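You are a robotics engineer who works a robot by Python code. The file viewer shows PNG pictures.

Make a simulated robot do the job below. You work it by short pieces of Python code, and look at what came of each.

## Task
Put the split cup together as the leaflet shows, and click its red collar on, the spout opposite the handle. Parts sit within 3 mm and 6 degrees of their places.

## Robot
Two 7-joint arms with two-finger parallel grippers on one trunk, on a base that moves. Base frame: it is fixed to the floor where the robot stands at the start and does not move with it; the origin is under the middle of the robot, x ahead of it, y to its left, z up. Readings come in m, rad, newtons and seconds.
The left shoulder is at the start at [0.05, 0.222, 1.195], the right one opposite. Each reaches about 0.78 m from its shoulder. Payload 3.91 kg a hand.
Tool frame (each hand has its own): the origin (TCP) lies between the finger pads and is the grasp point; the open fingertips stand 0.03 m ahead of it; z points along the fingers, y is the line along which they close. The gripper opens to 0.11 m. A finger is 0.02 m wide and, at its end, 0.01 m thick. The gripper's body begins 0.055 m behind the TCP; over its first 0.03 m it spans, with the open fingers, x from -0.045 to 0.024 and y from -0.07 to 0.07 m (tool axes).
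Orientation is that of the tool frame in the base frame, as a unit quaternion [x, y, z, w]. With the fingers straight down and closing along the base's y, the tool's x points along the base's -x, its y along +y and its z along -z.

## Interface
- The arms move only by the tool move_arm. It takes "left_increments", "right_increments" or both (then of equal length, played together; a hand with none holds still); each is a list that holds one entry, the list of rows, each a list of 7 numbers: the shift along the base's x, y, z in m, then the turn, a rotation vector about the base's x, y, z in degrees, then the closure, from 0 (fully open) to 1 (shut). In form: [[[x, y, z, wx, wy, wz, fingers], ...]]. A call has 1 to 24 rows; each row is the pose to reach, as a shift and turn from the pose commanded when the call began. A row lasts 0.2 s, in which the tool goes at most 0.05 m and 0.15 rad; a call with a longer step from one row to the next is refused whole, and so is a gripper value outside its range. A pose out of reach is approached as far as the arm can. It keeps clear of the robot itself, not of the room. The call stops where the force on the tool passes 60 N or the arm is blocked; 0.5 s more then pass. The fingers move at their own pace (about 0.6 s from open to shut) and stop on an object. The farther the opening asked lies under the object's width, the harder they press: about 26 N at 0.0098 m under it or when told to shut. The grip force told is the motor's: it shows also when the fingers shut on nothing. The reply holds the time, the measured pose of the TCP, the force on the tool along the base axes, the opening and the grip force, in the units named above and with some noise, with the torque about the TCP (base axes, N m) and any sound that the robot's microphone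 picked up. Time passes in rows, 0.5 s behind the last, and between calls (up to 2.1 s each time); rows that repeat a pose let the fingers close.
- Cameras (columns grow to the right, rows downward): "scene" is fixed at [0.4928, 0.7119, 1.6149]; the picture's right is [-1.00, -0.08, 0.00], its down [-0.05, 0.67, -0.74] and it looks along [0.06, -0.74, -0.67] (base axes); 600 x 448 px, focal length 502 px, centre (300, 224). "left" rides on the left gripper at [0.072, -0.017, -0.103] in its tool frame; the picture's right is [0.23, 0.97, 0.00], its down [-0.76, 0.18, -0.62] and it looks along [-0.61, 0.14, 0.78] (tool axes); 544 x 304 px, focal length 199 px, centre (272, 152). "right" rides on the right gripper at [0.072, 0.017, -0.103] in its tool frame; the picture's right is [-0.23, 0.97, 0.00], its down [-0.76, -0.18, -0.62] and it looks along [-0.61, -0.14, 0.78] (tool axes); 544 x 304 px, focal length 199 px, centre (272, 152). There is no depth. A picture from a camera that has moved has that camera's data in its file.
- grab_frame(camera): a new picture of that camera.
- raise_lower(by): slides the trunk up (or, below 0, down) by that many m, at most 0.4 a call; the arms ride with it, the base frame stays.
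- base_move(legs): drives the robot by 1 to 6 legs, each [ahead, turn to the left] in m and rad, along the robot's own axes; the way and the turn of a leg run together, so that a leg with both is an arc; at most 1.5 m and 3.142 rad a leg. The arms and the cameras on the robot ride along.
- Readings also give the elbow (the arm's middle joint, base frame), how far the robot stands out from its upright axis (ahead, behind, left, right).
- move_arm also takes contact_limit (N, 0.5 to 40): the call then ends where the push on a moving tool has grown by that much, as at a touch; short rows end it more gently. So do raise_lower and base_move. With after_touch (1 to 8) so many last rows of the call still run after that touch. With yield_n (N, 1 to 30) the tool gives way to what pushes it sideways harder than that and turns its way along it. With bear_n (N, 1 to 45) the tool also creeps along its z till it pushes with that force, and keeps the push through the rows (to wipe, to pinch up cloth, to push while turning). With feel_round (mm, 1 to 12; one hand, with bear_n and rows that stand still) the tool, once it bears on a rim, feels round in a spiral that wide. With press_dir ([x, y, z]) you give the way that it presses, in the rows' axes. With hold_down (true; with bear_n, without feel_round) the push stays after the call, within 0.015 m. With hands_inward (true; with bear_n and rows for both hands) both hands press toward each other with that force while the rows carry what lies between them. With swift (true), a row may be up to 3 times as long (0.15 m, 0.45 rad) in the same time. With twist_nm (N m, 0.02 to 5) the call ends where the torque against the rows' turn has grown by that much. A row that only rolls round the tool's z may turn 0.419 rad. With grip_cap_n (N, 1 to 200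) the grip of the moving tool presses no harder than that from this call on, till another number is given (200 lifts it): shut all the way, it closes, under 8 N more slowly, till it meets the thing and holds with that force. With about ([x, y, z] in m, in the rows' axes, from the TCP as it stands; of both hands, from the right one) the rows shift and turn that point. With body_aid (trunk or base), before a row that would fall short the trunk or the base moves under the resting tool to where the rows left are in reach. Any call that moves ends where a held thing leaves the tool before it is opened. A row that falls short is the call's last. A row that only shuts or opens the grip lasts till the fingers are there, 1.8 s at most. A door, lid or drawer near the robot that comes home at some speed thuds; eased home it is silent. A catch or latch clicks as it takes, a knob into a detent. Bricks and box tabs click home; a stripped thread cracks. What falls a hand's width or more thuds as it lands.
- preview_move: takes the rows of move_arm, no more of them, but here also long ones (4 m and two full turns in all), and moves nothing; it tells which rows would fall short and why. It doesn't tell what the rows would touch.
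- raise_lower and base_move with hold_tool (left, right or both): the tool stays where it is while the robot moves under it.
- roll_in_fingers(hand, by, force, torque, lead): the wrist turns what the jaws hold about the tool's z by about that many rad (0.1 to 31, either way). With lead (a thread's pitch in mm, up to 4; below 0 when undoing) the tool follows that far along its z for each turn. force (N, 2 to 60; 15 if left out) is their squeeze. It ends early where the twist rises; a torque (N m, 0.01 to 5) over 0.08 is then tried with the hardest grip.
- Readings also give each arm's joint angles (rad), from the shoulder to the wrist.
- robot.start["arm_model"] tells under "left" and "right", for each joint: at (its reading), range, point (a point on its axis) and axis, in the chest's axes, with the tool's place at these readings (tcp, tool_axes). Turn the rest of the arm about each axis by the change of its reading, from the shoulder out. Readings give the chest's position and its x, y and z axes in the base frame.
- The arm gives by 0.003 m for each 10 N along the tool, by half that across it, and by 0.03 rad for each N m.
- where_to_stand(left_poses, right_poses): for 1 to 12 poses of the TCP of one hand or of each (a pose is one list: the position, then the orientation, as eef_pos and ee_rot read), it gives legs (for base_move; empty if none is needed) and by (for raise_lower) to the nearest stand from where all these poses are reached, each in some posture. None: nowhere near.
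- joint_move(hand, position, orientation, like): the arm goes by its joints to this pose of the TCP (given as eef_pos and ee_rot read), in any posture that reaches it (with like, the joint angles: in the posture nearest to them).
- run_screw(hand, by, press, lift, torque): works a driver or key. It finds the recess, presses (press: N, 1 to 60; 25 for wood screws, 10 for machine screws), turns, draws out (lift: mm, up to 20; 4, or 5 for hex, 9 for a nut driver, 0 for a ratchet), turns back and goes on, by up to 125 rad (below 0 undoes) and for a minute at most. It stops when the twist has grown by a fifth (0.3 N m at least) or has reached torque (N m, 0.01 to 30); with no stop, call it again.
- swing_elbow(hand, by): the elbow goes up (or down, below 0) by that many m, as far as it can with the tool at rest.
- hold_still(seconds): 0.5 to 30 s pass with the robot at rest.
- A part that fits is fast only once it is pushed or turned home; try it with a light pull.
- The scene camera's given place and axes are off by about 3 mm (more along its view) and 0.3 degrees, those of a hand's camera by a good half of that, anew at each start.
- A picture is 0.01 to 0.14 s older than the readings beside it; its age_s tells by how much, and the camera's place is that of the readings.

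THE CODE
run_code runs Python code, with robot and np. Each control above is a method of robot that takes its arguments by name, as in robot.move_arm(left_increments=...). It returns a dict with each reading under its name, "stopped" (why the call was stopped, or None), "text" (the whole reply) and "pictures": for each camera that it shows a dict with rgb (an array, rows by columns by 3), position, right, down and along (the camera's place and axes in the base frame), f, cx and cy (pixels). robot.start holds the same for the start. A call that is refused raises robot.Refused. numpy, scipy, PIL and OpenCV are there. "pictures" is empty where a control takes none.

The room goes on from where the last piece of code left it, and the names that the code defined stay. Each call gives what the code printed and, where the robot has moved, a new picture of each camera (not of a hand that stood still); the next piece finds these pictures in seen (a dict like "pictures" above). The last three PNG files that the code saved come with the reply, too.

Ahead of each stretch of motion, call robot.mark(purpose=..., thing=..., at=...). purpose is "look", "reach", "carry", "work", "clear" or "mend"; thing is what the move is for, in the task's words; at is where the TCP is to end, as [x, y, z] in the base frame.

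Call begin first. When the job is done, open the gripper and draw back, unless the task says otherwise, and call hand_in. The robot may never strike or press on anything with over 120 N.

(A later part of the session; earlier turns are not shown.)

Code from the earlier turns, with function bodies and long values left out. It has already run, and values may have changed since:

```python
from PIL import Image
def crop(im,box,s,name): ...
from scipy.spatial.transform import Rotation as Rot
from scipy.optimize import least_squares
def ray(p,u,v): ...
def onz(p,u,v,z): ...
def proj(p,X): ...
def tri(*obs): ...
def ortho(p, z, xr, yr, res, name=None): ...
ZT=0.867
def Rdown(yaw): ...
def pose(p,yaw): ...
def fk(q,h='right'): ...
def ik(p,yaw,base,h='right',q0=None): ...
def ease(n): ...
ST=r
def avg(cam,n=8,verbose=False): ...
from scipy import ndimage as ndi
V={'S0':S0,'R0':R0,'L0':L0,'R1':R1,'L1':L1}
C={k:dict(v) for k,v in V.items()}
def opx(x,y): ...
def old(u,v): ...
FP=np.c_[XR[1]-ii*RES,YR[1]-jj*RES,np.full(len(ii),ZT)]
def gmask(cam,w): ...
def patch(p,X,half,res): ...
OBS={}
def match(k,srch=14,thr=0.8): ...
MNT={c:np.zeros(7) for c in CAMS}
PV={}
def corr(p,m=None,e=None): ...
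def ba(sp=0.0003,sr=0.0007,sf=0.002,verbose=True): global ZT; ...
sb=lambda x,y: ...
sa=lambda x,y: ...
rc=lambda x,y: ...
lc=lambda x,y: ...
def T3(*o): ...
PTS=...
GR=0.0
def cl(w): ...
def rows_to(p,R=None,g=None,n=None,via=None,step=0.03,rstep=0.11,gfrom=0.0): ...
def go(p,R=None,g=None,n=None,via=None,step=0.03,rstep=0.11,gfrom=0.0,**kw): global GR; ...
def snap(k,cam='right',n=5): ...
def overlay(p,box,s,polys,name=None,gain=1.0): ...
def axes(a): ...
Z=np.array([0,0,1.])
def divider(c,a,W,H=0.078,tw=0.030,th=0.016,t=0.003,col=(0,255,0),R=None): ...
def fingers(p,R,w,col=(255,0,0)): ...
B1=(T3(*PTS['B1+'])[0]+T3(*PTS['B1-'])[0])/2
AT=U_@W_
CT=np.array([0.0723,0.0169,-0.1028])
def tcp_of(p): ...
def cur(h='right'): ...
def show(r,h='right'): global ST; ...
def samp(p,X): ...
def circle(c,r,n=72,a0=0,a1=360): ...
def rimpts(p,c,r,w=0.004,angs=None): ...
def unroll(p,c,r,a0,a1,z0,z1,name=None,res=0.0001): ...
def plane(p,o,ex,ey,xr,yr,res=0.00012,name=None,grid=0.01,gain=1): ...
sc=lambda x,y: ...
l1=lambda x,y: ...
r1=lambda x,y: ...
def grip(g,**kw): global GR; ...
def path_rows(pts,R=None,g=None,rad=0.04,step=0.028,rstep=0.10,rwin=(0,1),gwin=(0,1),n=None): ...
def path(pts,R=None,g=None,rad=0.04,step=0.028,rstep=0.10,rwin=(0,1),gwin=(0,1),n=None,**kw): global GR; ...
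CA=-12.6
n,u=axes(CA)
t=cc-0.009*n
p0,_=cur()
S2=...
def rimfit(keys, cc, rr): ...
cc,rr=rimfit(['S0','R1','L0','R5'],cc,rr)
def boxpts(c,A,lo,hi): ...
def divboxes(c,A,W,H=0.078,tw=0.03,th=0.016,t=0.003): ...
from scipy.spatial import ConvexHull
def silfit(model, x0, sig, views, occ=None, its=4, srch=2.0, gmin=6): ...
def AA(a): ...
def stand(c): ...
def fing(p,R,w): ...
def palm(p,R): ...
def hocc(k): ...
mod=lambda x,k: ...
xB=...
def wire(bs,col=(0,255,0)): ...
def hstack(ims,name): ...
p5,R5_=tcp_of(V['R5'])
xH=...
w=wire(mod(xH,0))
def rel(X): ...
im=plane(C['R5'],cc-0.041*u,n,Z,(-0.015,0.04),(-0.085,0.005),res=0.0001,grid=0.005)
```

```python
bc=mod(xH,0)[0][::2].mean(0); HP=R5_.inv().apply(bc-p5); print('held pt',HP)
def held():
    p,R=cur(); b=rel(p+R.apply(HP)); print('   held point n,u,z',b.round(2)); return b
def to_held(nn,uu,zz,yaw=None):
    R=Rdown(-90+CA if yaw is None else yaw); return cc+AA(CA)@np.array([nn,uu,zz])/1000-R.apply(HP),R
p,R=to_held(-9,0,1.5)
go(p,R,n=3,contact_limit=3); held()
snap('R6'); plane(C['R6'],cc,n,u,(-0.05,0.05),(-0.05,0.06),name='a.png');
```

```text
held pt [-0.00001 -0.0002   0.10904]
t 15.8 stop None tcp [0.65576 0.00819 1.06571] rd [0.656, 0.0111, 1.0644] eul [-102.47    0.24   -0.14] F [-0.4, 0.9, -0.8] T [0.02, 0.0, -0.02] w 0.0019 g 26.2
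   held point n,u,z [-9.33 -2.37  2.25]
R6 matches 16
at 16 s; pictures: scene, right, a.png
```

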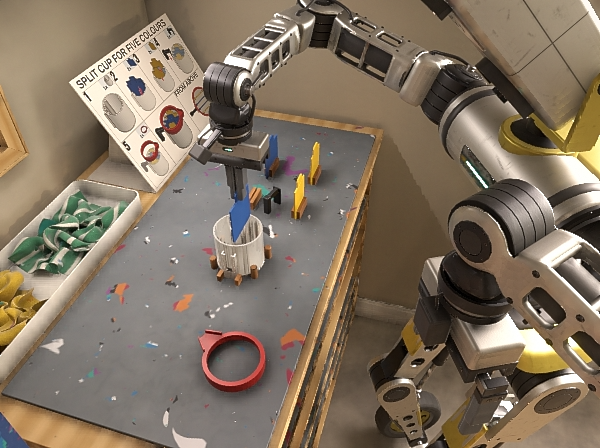

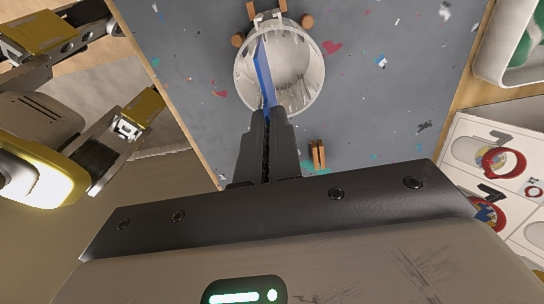

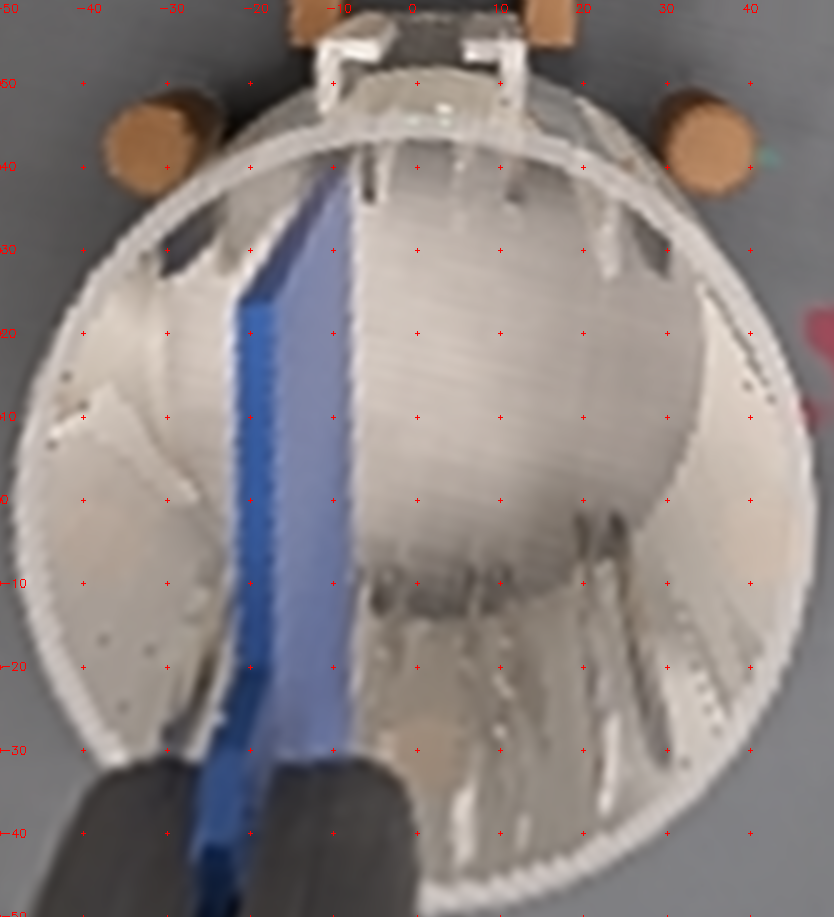

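```python
ba(sp=0.0008,sr=0.002)
cc,rr=rimfit(['S0','R1','L0','R5','R6'],cc,rr)
def rimobs(p,cc,rr):
    a=np.radians(np.arange(0,360,3)); d=np.linspace(-0.004,0.004,81); pts=[]
    X=cc+np.stack([np.outer(np.cos(a),rr+d),np.outer(np.sin(a),rr+d),np.zeros((len(a),81))],-1)
    col=samp(p,X); g=col.mean(-1); dg=np.gradient(g,axis=1)
    for j in range(len(a)):
        i1=dg[j,42:76].argmin()+42
        c=col[j,max(i1-12,0)]
        if dg[j,i1]<-2.5 and 42<i1<75 and c.min()>150 and g[j,min(i1+14,80)]<165 and abs(np.degrees(a[j])-77)>42: pts.append(proj(p,X[j,i1]))
    return np.array(pts)
def onzv(p,uv,z):
    d=p['along']+np.outer((uv[:,0]-p['cx'])/p['f'],p['right'])+np.outer((uv[:,1]-p['cy'])/p['f'],p['down']); return p['position']+d*((z-p['position'][2])/d[:,2:3])
def cupfit(p):
    uv=rimobs(p,cc,rr); X=onzv(p,uv,cc[2])
    s=least_squares(lambda x:(np.linalg.norm(X[:,:2]-x[:2],axis=1)-x[2])*1000,[*cc[:2],0.048],loss='soft_l1',f_scale=0.2,x_scale=0.001)
    print('   cup in view rel',rel([*s.x[:2],cc[2]]).round(2),'R',s.x[2].round(5),len(uv),np.median(abs(s.fun)).round(2)); return s.x
def tcp_true(q):
    m=MNT['right']; A=np.c_[q['right'],q['down'],q['along']]@Rot.from_rotvec(-m[3:6]).as_matrix(); pos=q['position']-A@m[:3]
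    R=Rot.from_matrix(A@AT.T); return pos-R.apply(CT),R
def eul(R): return (R*Rdown(0).inv()).as_euler('zyx',degrees=True).round(2)
for k in ('R2','R3','R4','R5','R6'):
    p,R=tcp_true(C[k]); print(k,p,eul(R),'cam',tcp_of(V[k])[0],eul(tcp_of(V[k])[1]),'rd',V[k]['st']['right_eef_pos'],eul(Rot.from_quat(V[k]['st']['right_ee_rot'])),V[k]['st']['chest position'])
for k in ('R5','R6'): cupfit(C[k])
```

```text
S0 107 med px 0.08 e [ 0.19 -0.    0.03  0.17  0.77 -0.83]
R0 30 med px 0.1 e [ 0.91 -1.18  0.01  0.79  0.62  1.75]
L0 33 med px 0.08 e [ 0.49 -0.82  1.23 -2.09 -0.49  0.95]
R1 72 med px 0.07 e [-0.15  0.2  -0.33  0.31  0.02 -0.07]
L1 28 med px 0.08 e [-0.17  0.08 -0.13 -0.39 -0.65  0.63]
R2 19 med px 0.08 e [-0.04  0.08 -0.89 -0.73 -0.48 -1.74]
R3 11 med px 0.06 e [ 0.06 -0.23  0.56 -0.62  0.48  0.47]
R4 10 med px 0.07 e [-0.09 -0.19  0.6  -0.55  0.2   0.48]
R5 18 med px 0.07 e [-0.2  -0.44 -0.17  0.26  0.94 -0.33]
R6 16 med px 0.07 e [ 0.25  0.71  0.19  0.8  -0.61  1.42]
ZT 0.8699098478675124 0.0016520406144371145 {'scene': array([-2.62, -0.48, -0.27, -1.42,  7.02, -0.05,  0.41]), 'right': array([ 0.52,  0.08,  0.68, -1.72,  0.89, -0.34, -0.66]), 'left': array([ 0.24, -0.25, -0.61, -0.71, -0.45, -2.15, -0.56])} sd right [0.62 1.05 1.33 1.29 1.41 1.48 1.54]
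[0.66432 0.0081  0.95489 0.04649] 0.2602587192466893 [120, 111, 85, 94, 87]
R2 [ 0.66406 -0.17684  1.02889] [-101.9     0.09   -0.03] cam [ 0.66416 -0.1769   1.02976] [-101.8     0.12    0.01] rd [0.6641, -0.1747, 1.0289] [-101.93    0.     -0.  ] [0.1777, 0.1006, 1.1944]
R3 [ 0.66371 -0.17679  0.97907] [-102.3    -0.32   -0.07] cam [ 0.66367 -0.17649  0.97845] [-102.33   -0.34   -0.03] rd [0.6641, -0.1745, 0.9778] [-102.34   -0.16   -0.02] [0.1777, 0.1006, 1.1944]
R4 [ 0.66359 -0.17675  0.979  ] [-102.31   -0.34   -0.07] cam [ 0.66367 -0.1765   0.97836] [-102.33   -0.35   -0.04] rd [0.664, -0.1745, 0.9777] [-102.34   -0.16   -0.02] [0.1776, 0.1006, 1.1944]
R5 [0.6568  0.01109 1.07113] [-102.93    0.2    -0.16] cam [0.65712 0.01149 1.07129] [-102.91    0.14   -0.18] rd [0.658, 0.0125, 1.0709] [-102.82    0.25   -0.05] [0.1769, 0.1007, 1.194]
R6 [0.65617 0.00894 1.06583] [-102.38    0.21   -0.1 ] cam [0.65576 0.00819 1.06571] [-102.47    0.24   -0.14] rd [0.656, 0.0111, 1.0644] [-102.5     0.16    0.02] [0.1769, 0.1006, 1.194]
   cup in view rel [-0.07 -0.02  0.  ] R 0.04804 76 0.09
   cup in view rel [ 0.13 -0.1   0.  ] R 0.04807 75 0.09
at 16 s; pictures: none, as the robot has not moved
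```

```python
RO=0.04805; NV=[6]
def loc(cup=True,nf=4):
    NV[0]+=1; k='R%d'%NV[0]
    v=avg('right',nf); v['st']={a:b for a,b in ST.items() if a!='pictures'}; del v['all']; VV[k]=v; C[k]=corr(v); e=np.zeros(6)
    for it in range(2):
        match(k,7 if it==0 else 3,0.85); ids=np.array(list(OBS[k]),int); uv=np.array(list(OBS[k].values())).reshape(-1,2)
        ro=rimobs(C[k],cc,rr) if cup else np.zeros((0,2))
        def f(e):
            q=corr(v,None,e); d=(proj(q,FP[ids])-uv)/0.2; d=d/(1+(d**2).sum(1,keepdims=True)/4)**0.4; rs=[d.ravel(),e/np.array([.0007]*3+[.0012]*3)]
            if len(ro)>8:
                d=(np.linalg.norm(onzv(q,ro,cc[2])[:,:2]-cc[:2],axis=1)-RO)/0.0003; rs.append(0.5*d/(1+d*d/2)**0.4)
            return np.concatenate(rs)
        e=least_squares(f,e,x_scale=0.001).x; C[k]=corr(v,None,e)
    global TRUE,K
    TRUE=tcp_true(C[k]); K=k
    print('  ',k,len(ids),len(ro),'e',(e*1000).round(2),'true',TRUE[0],eul(TRUE[1]),'held',rel(TRUE[0]+TRUE[1].apply(HP)).round(2))
    return C[k]
VV={}; TRUE=None
def cur(h='right'):
    if TRUE is not None: return TRUE
    p,R=tcp_of(robot.grab_frame(camera='right')['pictures']['right']); return p,R
_show=show
def show(r,h='right'):
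    global TRUE
    TRUE=None; _show(r,h)
def chroma(p,kind):
    im=np.asarray(p['rgb']).astype(float); q=dict(p)
    c={'blue':im[...,2]-im[...,0],'yellow':(im[...,0]+im[...,1])/2-im[...,2],'red':im[...,0]-im[...,1]}[kind]
    q['rgb']=np.repeat(c[...,None],3,2); return q
def hoc(q): p,R=tcp_true(q); return fing(p,R,q['st']['right_gripper_width'])+palm(p,R)
q=loc(); S2=corr(avg('scene',5),None,PV['S0'])
p6,R6_=TRUE
xH=silfit(mod,[*(p6-[0,0,0.031]),0,0,0,0.0863,0.078,0.03,0.017,0.003],[.002]*3+[.005,.005,.005]+[.001]*4+[.0003],{'R':q,'S2':S2},{'S2':hoc(q),'R':hoc(q)})
print(rel(mod(xH,0)[0]).round(2))
xB=silfit(mod,[*B1,0,0,0,0.0865,0.078,0.03,0.016,0.003],[.002]*3+[1e-5,.01,.01]+[.002]*4+[.0005],{k:chroma(C[k],'blue') for k in('S0','R1','R2','R3')},{'S0':[stand(B1)],'R1':[stand(B1)],'R2':hocc('R2'),'R3':hocc('R3')})
w=wire(mod(xH,0))
hstack([overlay(S2,(210,175,270,252),12,w+[(circle(cc,0.045),(255,0,0))]),overlay(q,(245,20,292,125),9,w+[(circle(cc,0.045),(255,0,0))])],'b.png')
plane(q,cc+[0,0,0.002],n,u,(-0.03,0.02),(0.02,0.06),res=0.00005,grid=0.005,name='a.png');
```

```text
R7 16 75 e [ 0.14  0.86  0.07  0.3  -0.82  1.35] true [0.65607 0.00904 1.06573] [-102.39    0.2    -0.13] held [-8.77 -1.21  1.8 ]
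fit [ 0.6557   0.00898  1.03442 -0.00281  0.00176  0.0011   0.08652  0.0776   0.03026  0.017    0.00281] sd [0.00016 0.00039 0.00064 0.00384 0.00235 0.00271 0.00072 0.00075 0.00098 0.001   0.00018] n {'R': 106, 'S2': 66} rms 0.41
[[-10.1  -44.5    2.06]
 [ -9.97 -44.28  79.65]
 [-10.2   42.01   1.82]
 [-10.06  42.23  79.41]
 [ -7.29 -44.5    2.05]
 [ -7.16 -44.28  79.65]
 [ -7.39  42.02   1.81]
 [ -7.25  42.23  79.41]]
fit [ 0.66438 -0.17615  0.94974 -0.       0.00499  0.00042  0.08492  0.07641  0.03109  0.01698  0.00281] sd [0.00006 0.00013 0.00029 0.00001 0.00153 0.00121 0.00028 0.00089 0.00064 0.00042 0.00013] n {'S0': 56, 'R1': 75, 'R2': 159, 'R3': 202} rms 0.41
at 16 s; pictures: b.png, a.png
```

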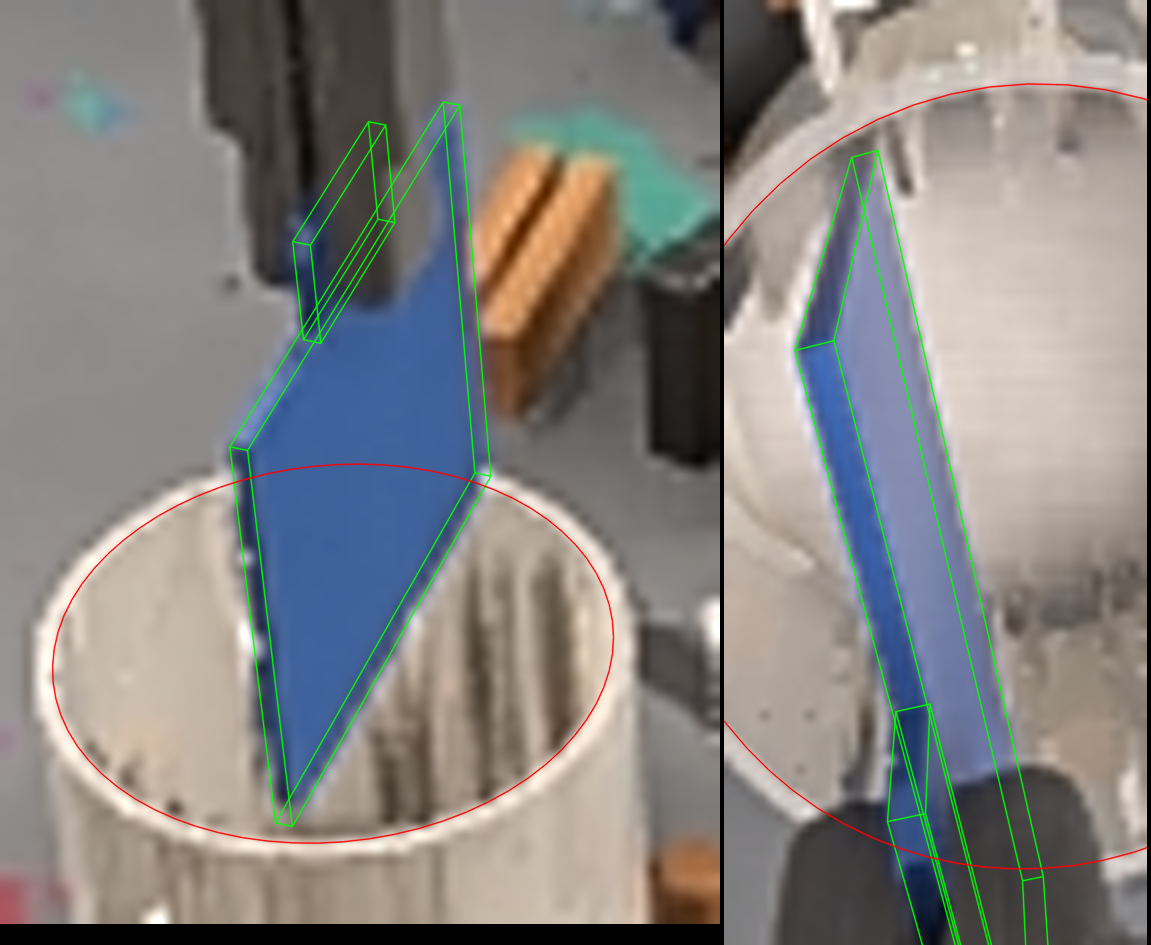

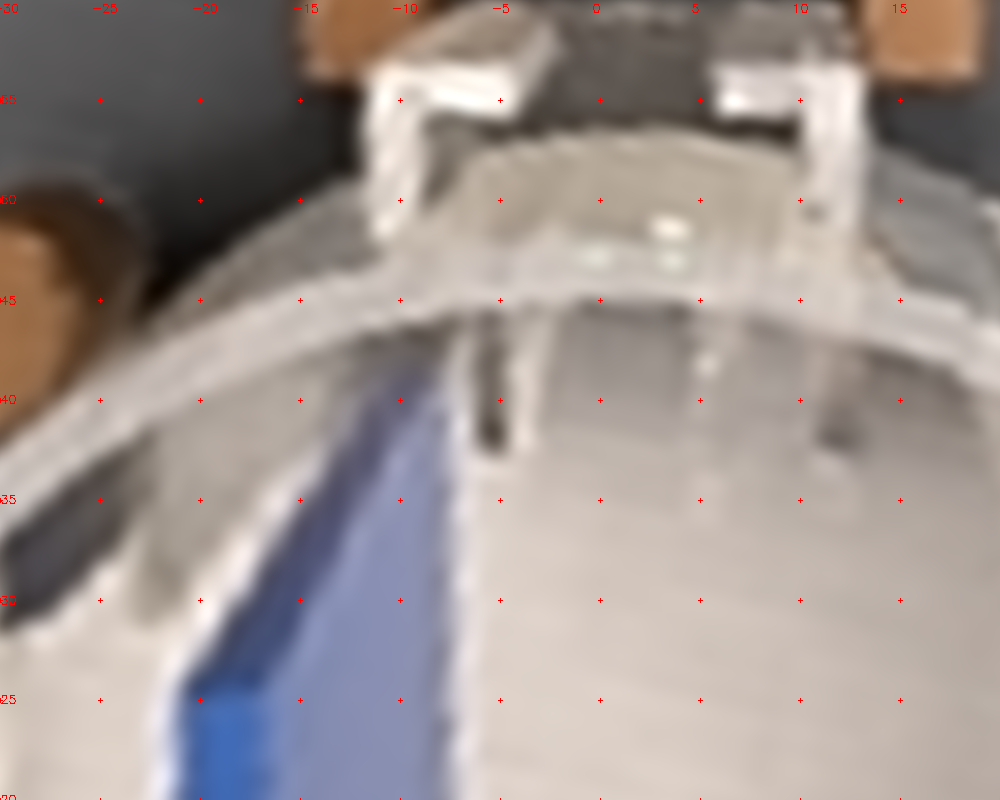

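```python
def slide(dn,du,depth,lim=4,dR=None,first=0.0005,**kw):
    d=(n*dn+u*du)/1000; rv=np.zeros(3) if dR is None else np.degrees(dR.as_rotvec())
    zs=[first*0.5,first+0.001,first+0.003,first+0.006]; zs=[z for z in zs if z<depth-0.001]
    z0=zs[-1] if zs else 0
    zs+=list(np.linspace(z0,depth,int(np.ceil((depth-z0)/0.0048))+1)[1:])
    rows=[[float(x) for x in [d[0],d[1],-z,*rv,GR]] for z in zs]
    r=robot.move_arm(right_increments=[rows],contact_limit=lim,**kw); show(r); return r
slide(-0.2,0.9,0.086,4)
q=loc(); crop(q,(190,0,350,180),6,'a.png')
```

```text
t 20.7 stop stopped in row 21 (right hand): the force on the tool changed by as much as was asked; the commanded pose now lies on the row's line, as far along as the tool got tcp [0.6545  0.01091 0.98415] rd [0.6553, 0.0114, 0.9816] eul [-102.49    0.15   -0.15] F [0.1, -1.0, 1.9] T [0.0, 0.02, -0.01] w 0.0019 g 26.1
    ["stopped in row 21 (right hand): the force on the tool changed by as much as was asked; the commanded pose now lies on the row's line, as far along as the tool got"]
   R8 5 69 e [ 1.2  -1.24 -0.97  0.07  1.52  0.24] true [0.65555 0.00967 0.98323] [-102.48    0.23   -0.14] held [ -9.48  -0.75 -80.7 ]
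at 21 s; pictures: scene, right, a.png
```

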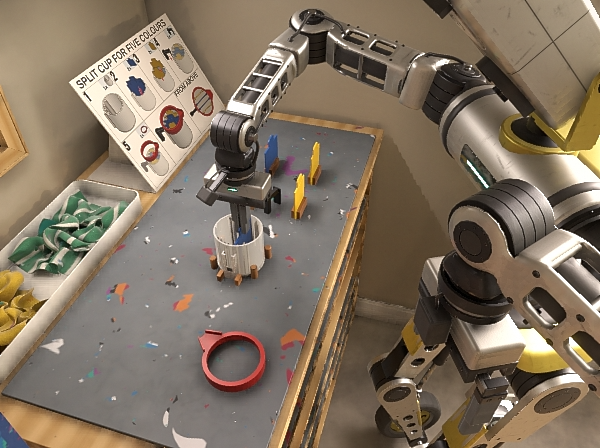

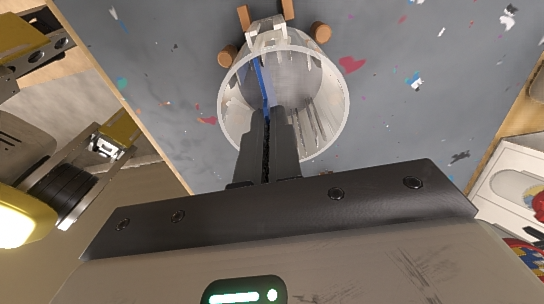

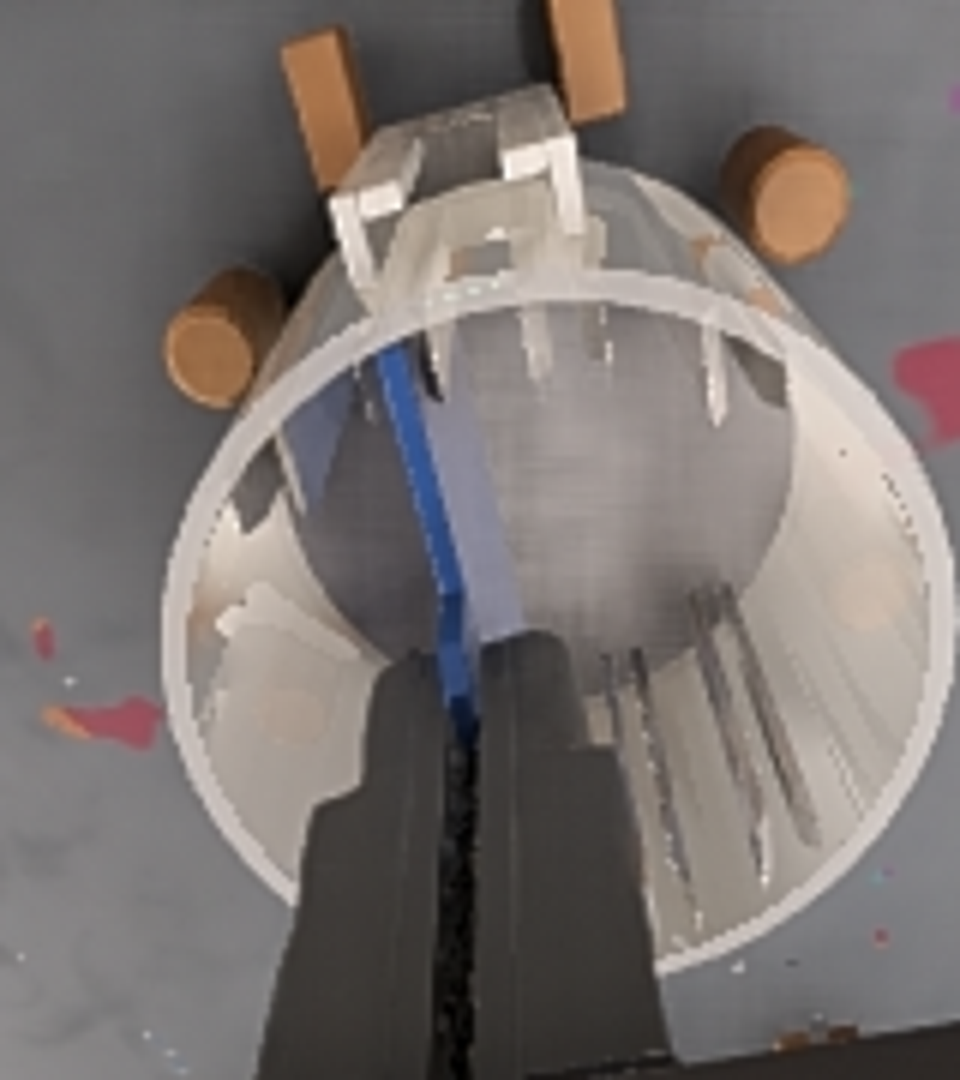

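```python
XD={}
for nm,W,kind,ks in (('B2',0.086,'blue',('S0','R0','R1','L0','R2')),('Y1',0.068,'yellow',('S0','R0','R1','R2','R3')),('Y2',0.068,'yellow',('S0','R0','R1','L0','R2'))):
    c=(T3(*PTS[nm+'+'])[0]+T3(*PTS[nm+'-'])[0])/2; c[2]=0.948
    print(nm,c)
    XD[nm]=silfit(mod,[*c,0,0,0,W,0.078,0.03,0.017,0.003],[.002,.002,.001]+[1e-5,.01,.01]+[.002,.001,.001,.001]+[.0003],{k:chroma(C[k],kind) for k in ks},{k:[stand(c)]+(hocc(k) if k[0]=='R' else []) for k in ks})
w=sum([wire(mod(x,0)) for x in XD.values()],[])
hstack([overlay(C['S0'],(258,128,328,225),8,w),overlay(C['R3'],(100,65,200,180),7,w)],'a.png')
hstack([overlay(C['R0'],(238,112,338,185),7,w),overlay(C['R1'],(65,0,165,95),6,w)],'b.png')
plane(q,cc-[0,0,0.003],n,u,(-0.05,0.05),(-0.05,0.06),res=0.0001,grid=0.005,name='c.png');
```

```text
B2 [ 0.63626 -0.30381  0.948  ]
fit [ 0.63646 -0.30308  0.94921  0.       0.00195 -0.00113  0.08472  0.07717  0.02942  0.01778  0.00304] sd [0.00018 0.00026 0.00034 0.00001 0.00366 0.00372 0.00041 0.00071 0.00056 0.00036 0.00023] n {'S0': 52, 'R0': 20, 'R1': 83, 'L0': 98, 'R2': 6} rms 0.34
Y1 [ 0.5568  -0.15277  0.948  ]
fit [ 0.55704 -0.15248  0.94869 -0.      -0.00091 -0.00018  0.0677   0.078    0.03119  0.01789  0.00287] sd [0.00009 0.00005 0.00017 0.00001 0.0031  0.00231 0.00016 0.001   0.0002  0.00013 0.00019] n {'S0': 40, 'R0': 49, 'R1': 49, 'R2': 110, 'R3': 155} rms 0.37
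Y2 [ 0.52841 -0.27915  0.948  ]
fit [ 0.52878 -0.27921  0.94942  0.       0.00274  0.00269  0.06712  0.078    0.03049  0.01781  0.00297] sd [0.00011 0.00021 0.00033 0.00001 0.00463 0.00417 0.00039 0.001   0.00051 0.0004  0.00022] n {'S0': 37, 'R0': 47, 'R1': 65, 'L0': 83} rms 0.34
at 21 s; pictures: a.png, b.png, c.png
```

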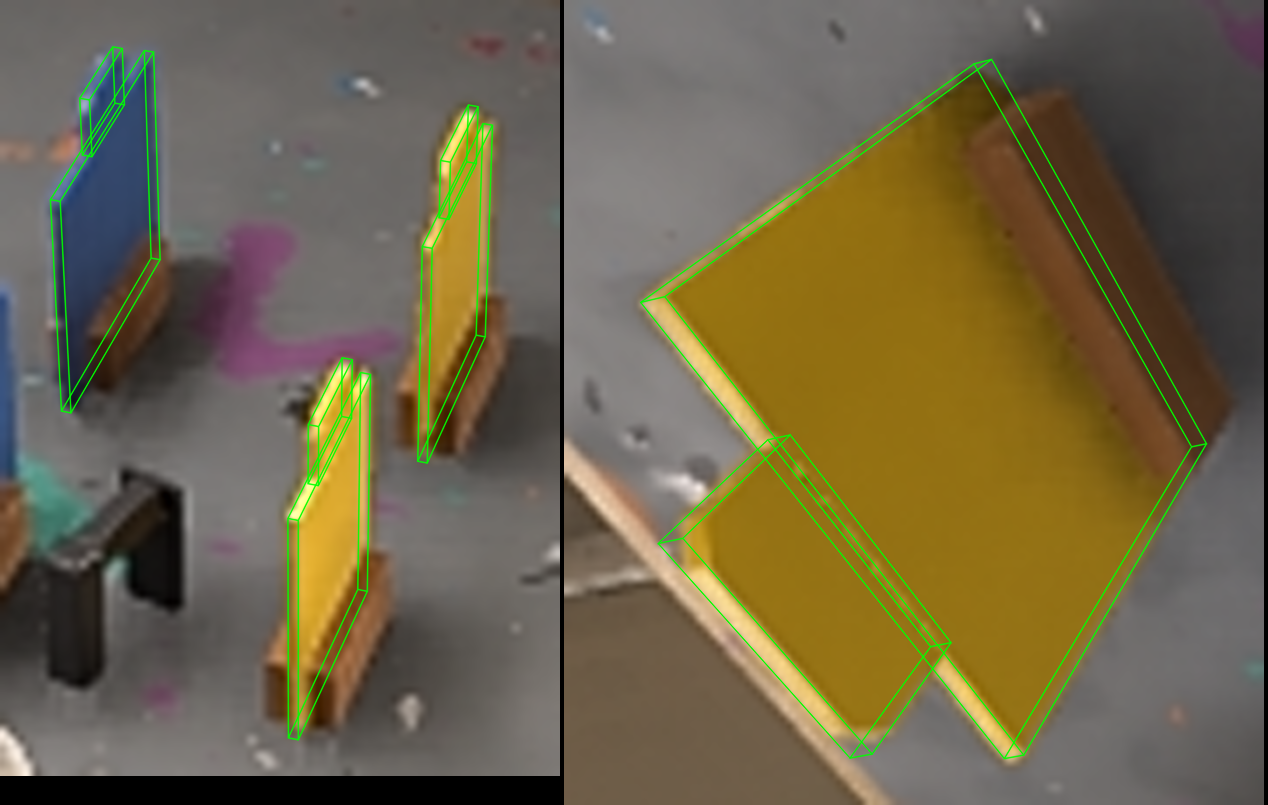

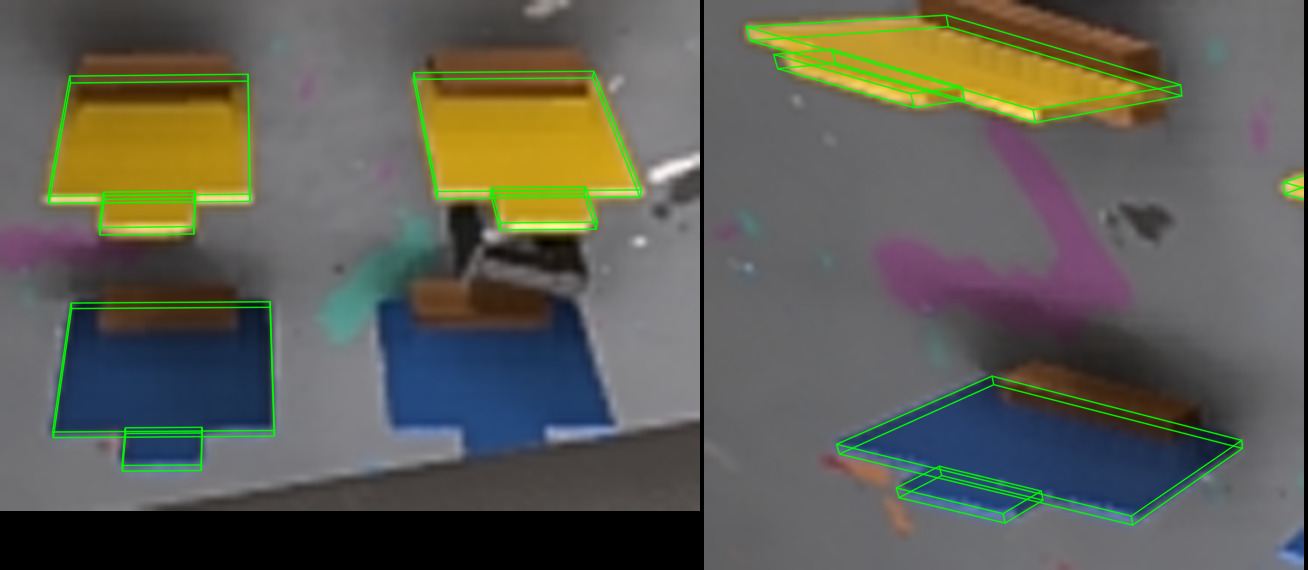

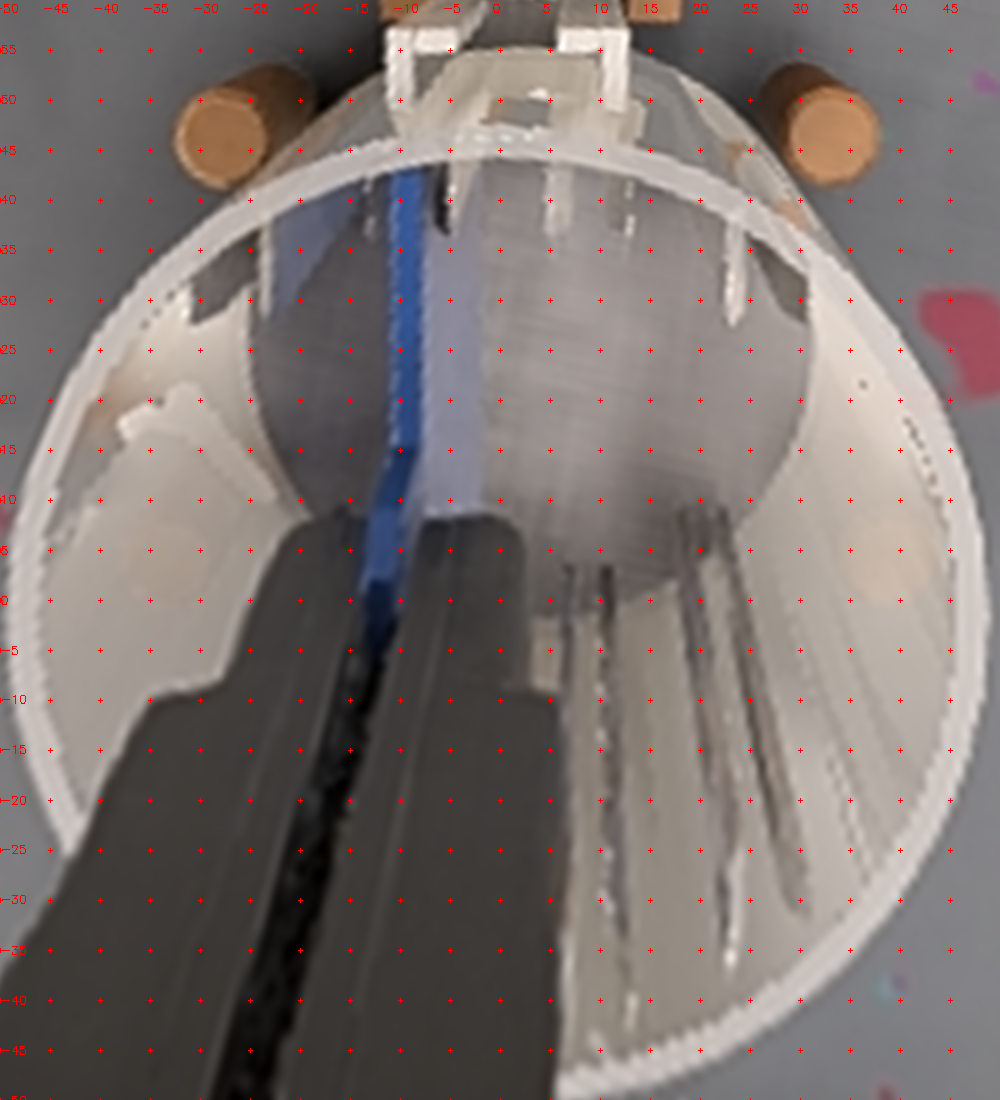

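```python
p0,_=cur()
robot.mark(purpose='clear',thing='first blue divider',at=[float(p0[0]),float(p0[1]),1.03])
T_=TRUE; grip(cl(0.016)); TRUE=T_
c=XD['B2'][:3]
robot.mark(purpose='reach',thing='second blue divider',at=[float(c[0]),float(c[1]),0.981])
path([[p0[0],p0[1],1.055],[c[0],c[1],1.055],[c[0],c[1],0.981]],Rdown(-90+CA),cl(0.022),rad=0.045,gwin=(0.3,0.6))
q=loc(cup=False)
print('offset of divider from tcp (n,u)',((c-TRUE[0])@AA(CA)*1000).round(2))
overlay(q,(225,20,320,180),7,wire(mod(XD['B2'],0))+fingers(*cur(),0.022),'a.png');
```

```text
t 21.2 stop None tcp [0.65439 0.0109  0.98416] rd [0.6553, 0.0114, 0.9815] eul [-102.49    0.16   -0.15] F [-0.5, -0.3, 0.2] T [0.0, -0.01, -0.03] w 0.0162 g 0.2
    ['left_mean force: [0.29, 0.09, 0.04]', 'right_mean force: [-0.05, -0.28, -0.05]']
t 24.8 stop None tcp [ 0.63529 -0.30269  0.98124] rd [0.6356, -0.3019, 0.9798] eul [-102.49   -0.07    0.19] F [0.7, 0.4, 0.5] T [-0.04, 0.02, 0.0] w 0.0197 g 0.0
   R9 5 0 e [ 0.1  -0.62  0.26 -0.33 -0.28  0.12] true [ 0.63543 -0.30334  0.98151] [-102.48   -0.08    0.17] held [  39.62 -309.89  -82.41]
offset of divider from tcp (n,u) [  0.95   0.48 -32.3 ]
at 25 s; pictures: scene, right, a.png
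```

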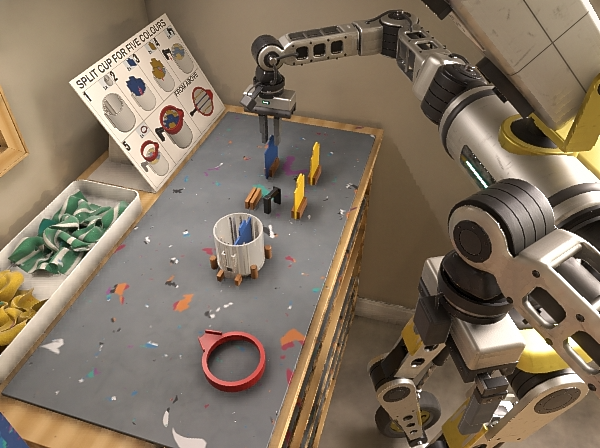

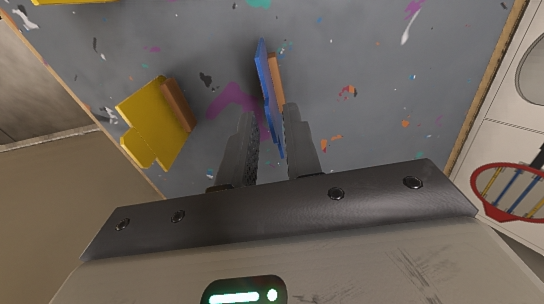

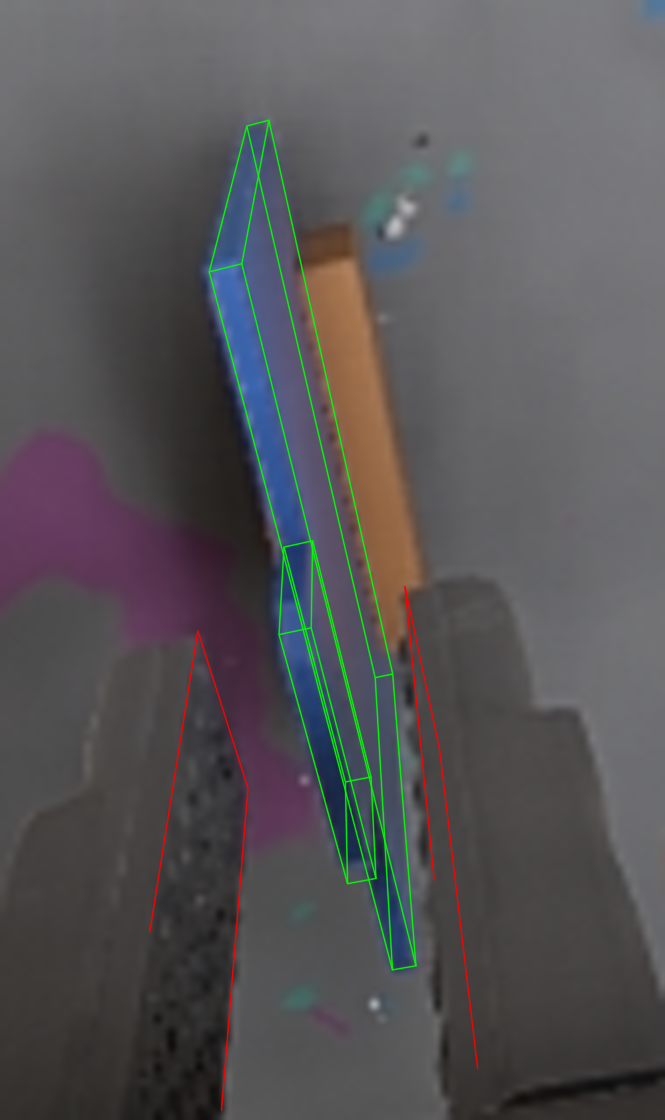

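```python
def take(nm,thing,slot,bias=(-0.0007,-0.0008,0),dyaw=0.25):
    global TRUE,HP
    T_=TRUE; grip(1.0); TRUE=T_
    assert 0.0005<ST['right_gripper_width']<0.006
    p0,Ra=TRUE; b=np.r_[XD[nm][:2],ZT]; HP=Ra.inv().apply(b-p0); HP[1]=-0.0002; print('HP',HP)
    p,R=to_held(slot,0,4.5); p=p+bias
    robot.mark(purpose='carry',thing=thing,at=[float(p[0]),float(p[1]),float(p[2]-0.085)])
    path([[p0[0],p0[1],1.105],[p[0],p[1],1.105],p],Rdown(-90+CA+dyaw),rad=[0.06,0.028],rwin=(0.2,0.85))
    return loc()
def heldfit(q,W):
    global S2
    S2=corr(avg('scene',5),None,PV['S0']); p,R=TRUE
    A0=R.as_matrix()@np.array([[0,1,0],[1,0,0],[0,0,-1.]]); rv=Rot.from_matrix(AA(-12.6).T@A0).as_rotvec()
    x=silfit(mod,[*(p+R.apply(HP)+A0[:,2]*0.078),*rv,W,0.078,0.03,0.017,0.003],[.001]*3+[.005,.004,.004]+[.0003]*4+[.0002],{'R':q,'S2':S2},{'S2':hoc(q),'R':hoc(q)},srch=1.5)
    b=rel(mod(x,0)[0])[::2]; print('bottom far',b[[0,2]].mean(0).round(2),'near',b[[1,3]].mean(0).round(2),'mid',b.mean(0).round(2))
    w=wire(mod(x,0))+[(circle(cc,0.045),(255,0,0))]
    hstack([overlay(S2,(205,170,275,252),10,w),overlay(q,(235,15,300,125),8,w)],'a.png'); return x
q=take('B2','second blue divider',9)
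xH=heldfit(q,0.0863)
plane(q,cc+[0,0,0.003],n,u,(-0.05,0.05),(-0.05,0.06),grid=0.005,name='b.png');
```

```text
t 25.3 stop None tcp [ 0.63536 -0.3027   0.98132] rd [0.6357, -0.3019, 0.9799] eul [-102.49   -0.11    0.18] F [-0.3, -0.5, 0.5] T [-0.06, -0.04, 0.04] w 0.0019 g 26.4
    ['left_mean force: [-0.15, 0.17, -0.05]', 'right_mean force: [0.27, -0.39, 0.23]']
HP [ 0.00011 -0.0002   0.1116 ]
t 29.0 stop None tcp [0.67181 0.00487 1.07002] rd [0.6726, 0.008, 1.0689] eul [-102.43    0.07    0.19] F [0.6, 1.0, -0.2] T [0.01, 0.0, -0.01] w 0.0019 g 25.9
   R10 17 71 e [ 1.44  0.78 -0.42  0.2   0.39 -0.67] true [0.67317 0.00569 1.0696 ] [-102.47    0.09    0.2 ] held [8.69 0.03 3.11]
fit [ 0.67297  0.00541  1.03534 -0.00034  0.00317  0.00384  0.08622  0.07794  0.03004  0.017    0.00273] sd [0.00012 0.00025 0.00034 0.00354 0.0018  0.00243 0.00028 0.00028 0.0003  0.0003  0.00013] n {'R': 106, 'S2': 76} rms 0.43
bottom far [  8.94 -43.87   2.52] near [ 8.61 42.35  2.5 ] mid [ 8.78 -0.76  2.51]
at 29 s; pictures: scene, right, a.png, b.png
```

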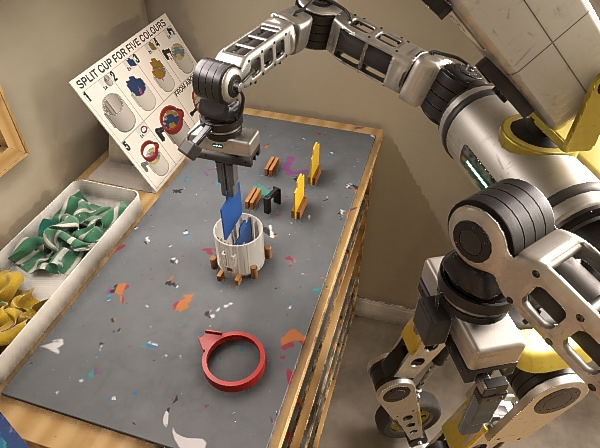

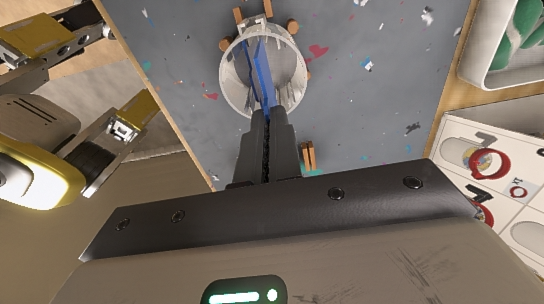

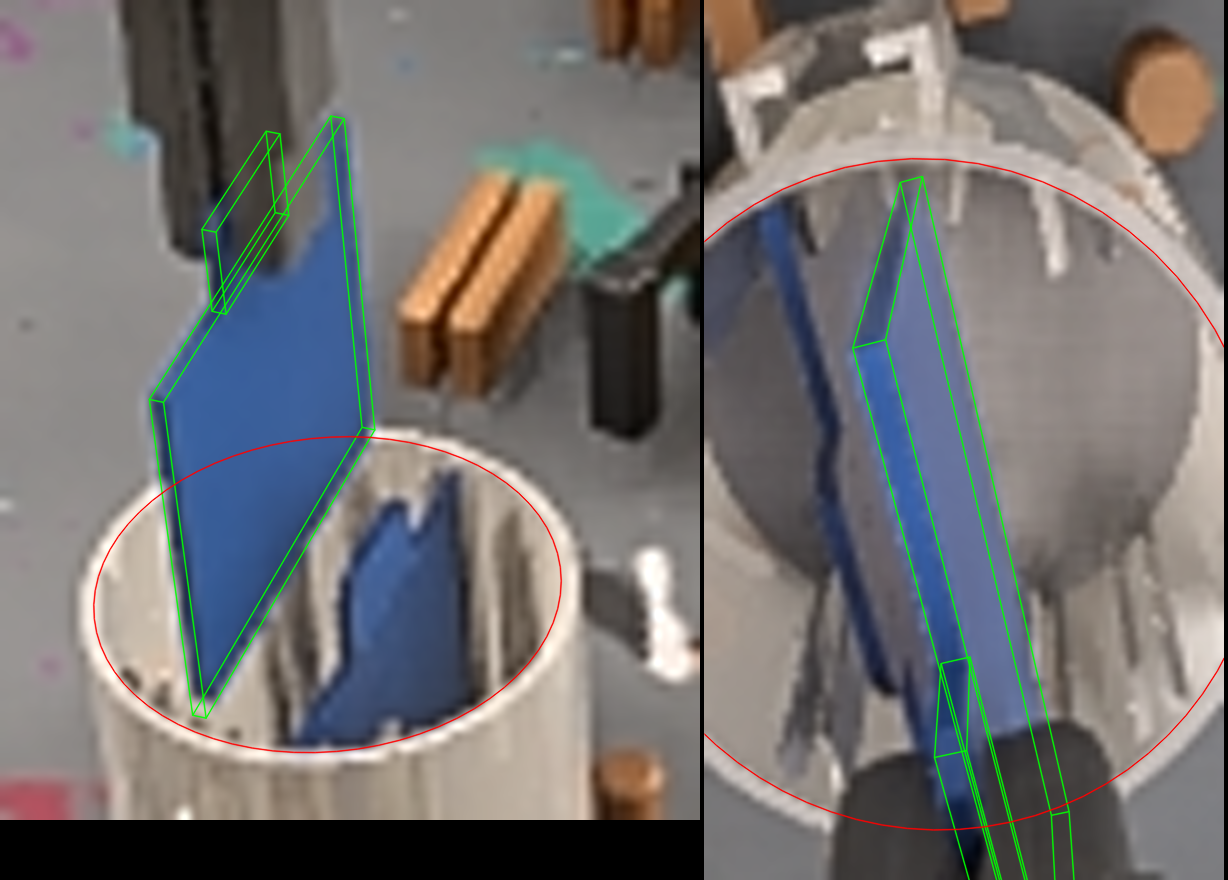

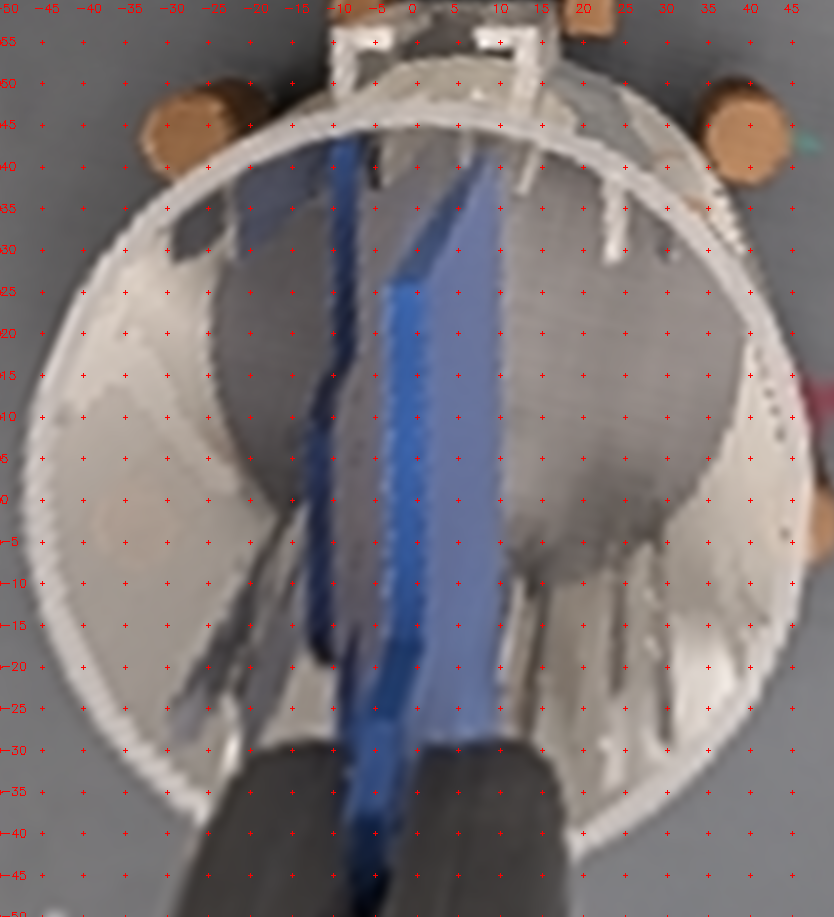

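```python
slide(0.35,0.45,0.087,4)
q=loc(); crop(q,(190,0,350,180),6,'a.png')
```

```text
t 34.1 stop stopped in row 21 (right hand): the force on the tool changed by as much as was asked; the commanded pose now lies on the row's line, as far along as the tool got tcp [0.67232 0.00599 0.98597] rd [0.6735, 0.0071, 0.9851] eul [-102.46   -0.01    0.19] F [-0.8, -0.5, 1.2] T [-0.05, 0.0, -0.02] w 0.0019 g 25.4
    ["stopped in row 21 (right hand): the force on the tool changed by as much as was asked; the commanded pose now lies on the row's line, as far along as the tool got"]
   R11 8 68 e [ 1.11 -0.03 -0.32 -0.24 -0.49 -0.18] true [0.67348 0.00594 0.98565] [-102.47   -0.04    0.18] held [  9.2    0.35 -80.84]
at 34 s; pictures: scene, right, a.png
```

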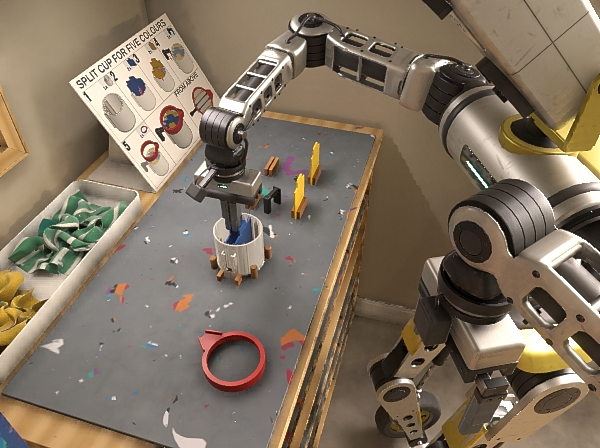

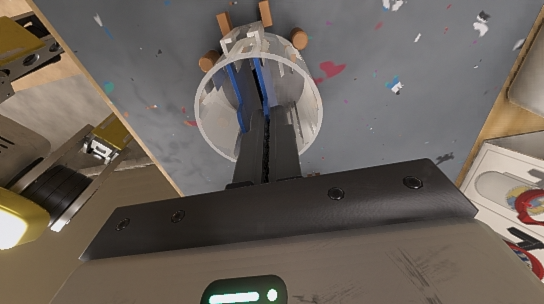

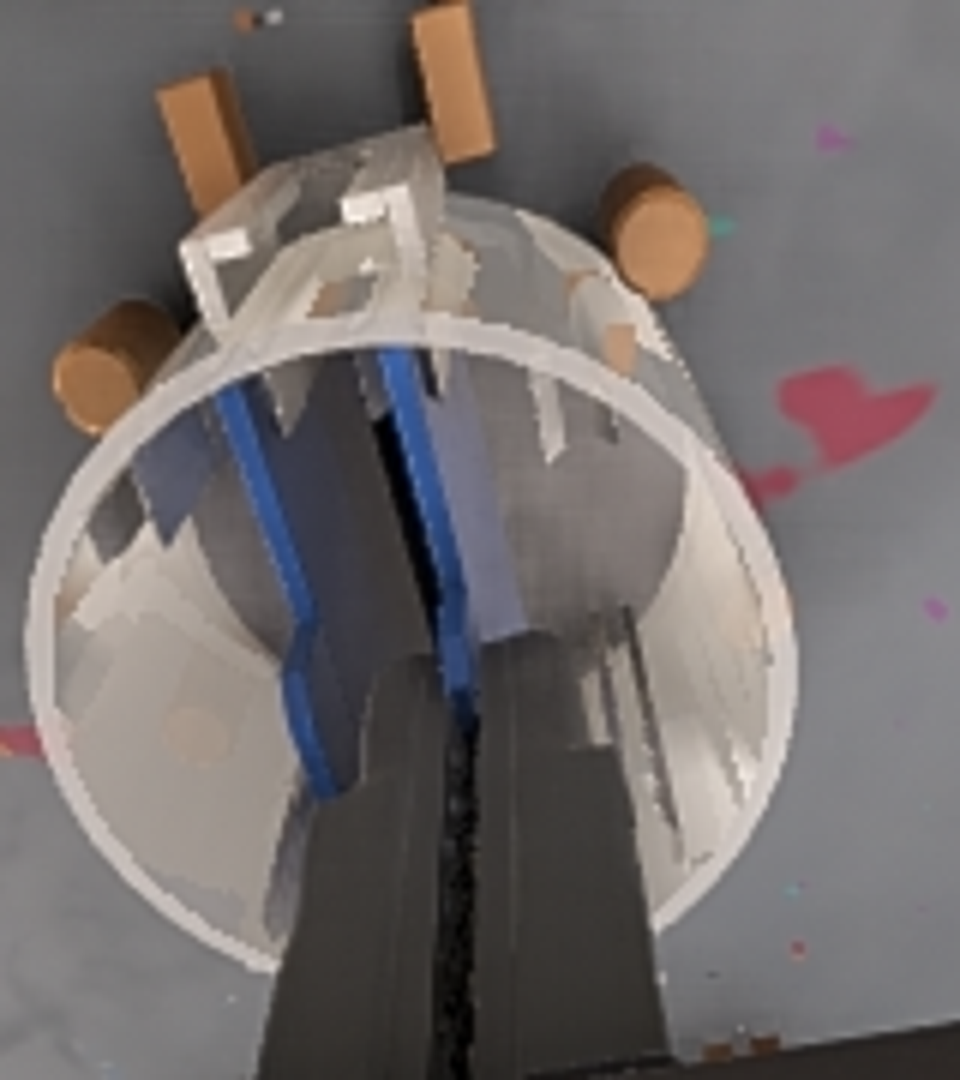

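```python
def nextdiv(prev,nm,thing,bias=(0.0006,0.0003,0)):
    global TRUE
    p0,_=cur()
    robot.mark(purpose='clear',thing=prev,at=[float(p0[0]),float(p0[1]),1.03])
    T_=TRUE; grip(cl(0.008)); TRUE=T_
    c=XD[nm][:3]+bias
    robot.mark(purpose='reach',thing=thing,at=[float(c[0]),float(c[1]),0.982])
    path([[p0[0],p0[1],1.05],[c[0],c[1],1.05],[c[0],c[1],0.9815]],Rdown(-90+CA),cl(0.022),rad=0.04,gwin=(0.3,0.45))
    q=loc(cup=False)
    print('offset of divider from tcp (n,u)',((XD[nm][:3]-TRUE[0])@AA(CA)*1000).round(2))
    overlay(q,(225,20,320,180),7,wire(mod(XD[nm],0))+fingers(*cur(),ST['right_gripper_width']),'a.png'); return q
q=nextdiv('second blue divider','Y1','first yellow divider')
```

```text
t 34.6 stop None tcp [0.6722  0.00589 0.98588] rd [0.6735, 0.0071, 0.9851] eul [-102.46   -0.      0.19] F [0.3, -0.4, 0.4] T [-0.02, -0.02, 0.01] w 0.0078 g 0.0
    ['left_mean force: [0.16, 0.19, -0.14]', 'right_mean force: [0.27, 0.21, 0.4]']
t 37.4 stop None tcp [ 0.55655 -0.15066  0.98082] rd [0.5576, -0.1504, 0.9818] eul [-102.47   -0.03   -0.12] F [-0.3, -0.6, 0.0] T [-0.01, 0.0, -0.01] w 0.0208 g 0.0
   R12 8 0 e [ 0.77 -1.02  0.66 -0.9  -0.44  0.45] true [ 0.55739 -0.15179  0.98153] [-102.44   -0.06   -0.17] held [ -69.5  -179.55  -84.96]
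offset of divider from tcp (n,u) [ -0.19  -0.75 -32.83]
at 37 s; pictures: scene, right, a.png
```

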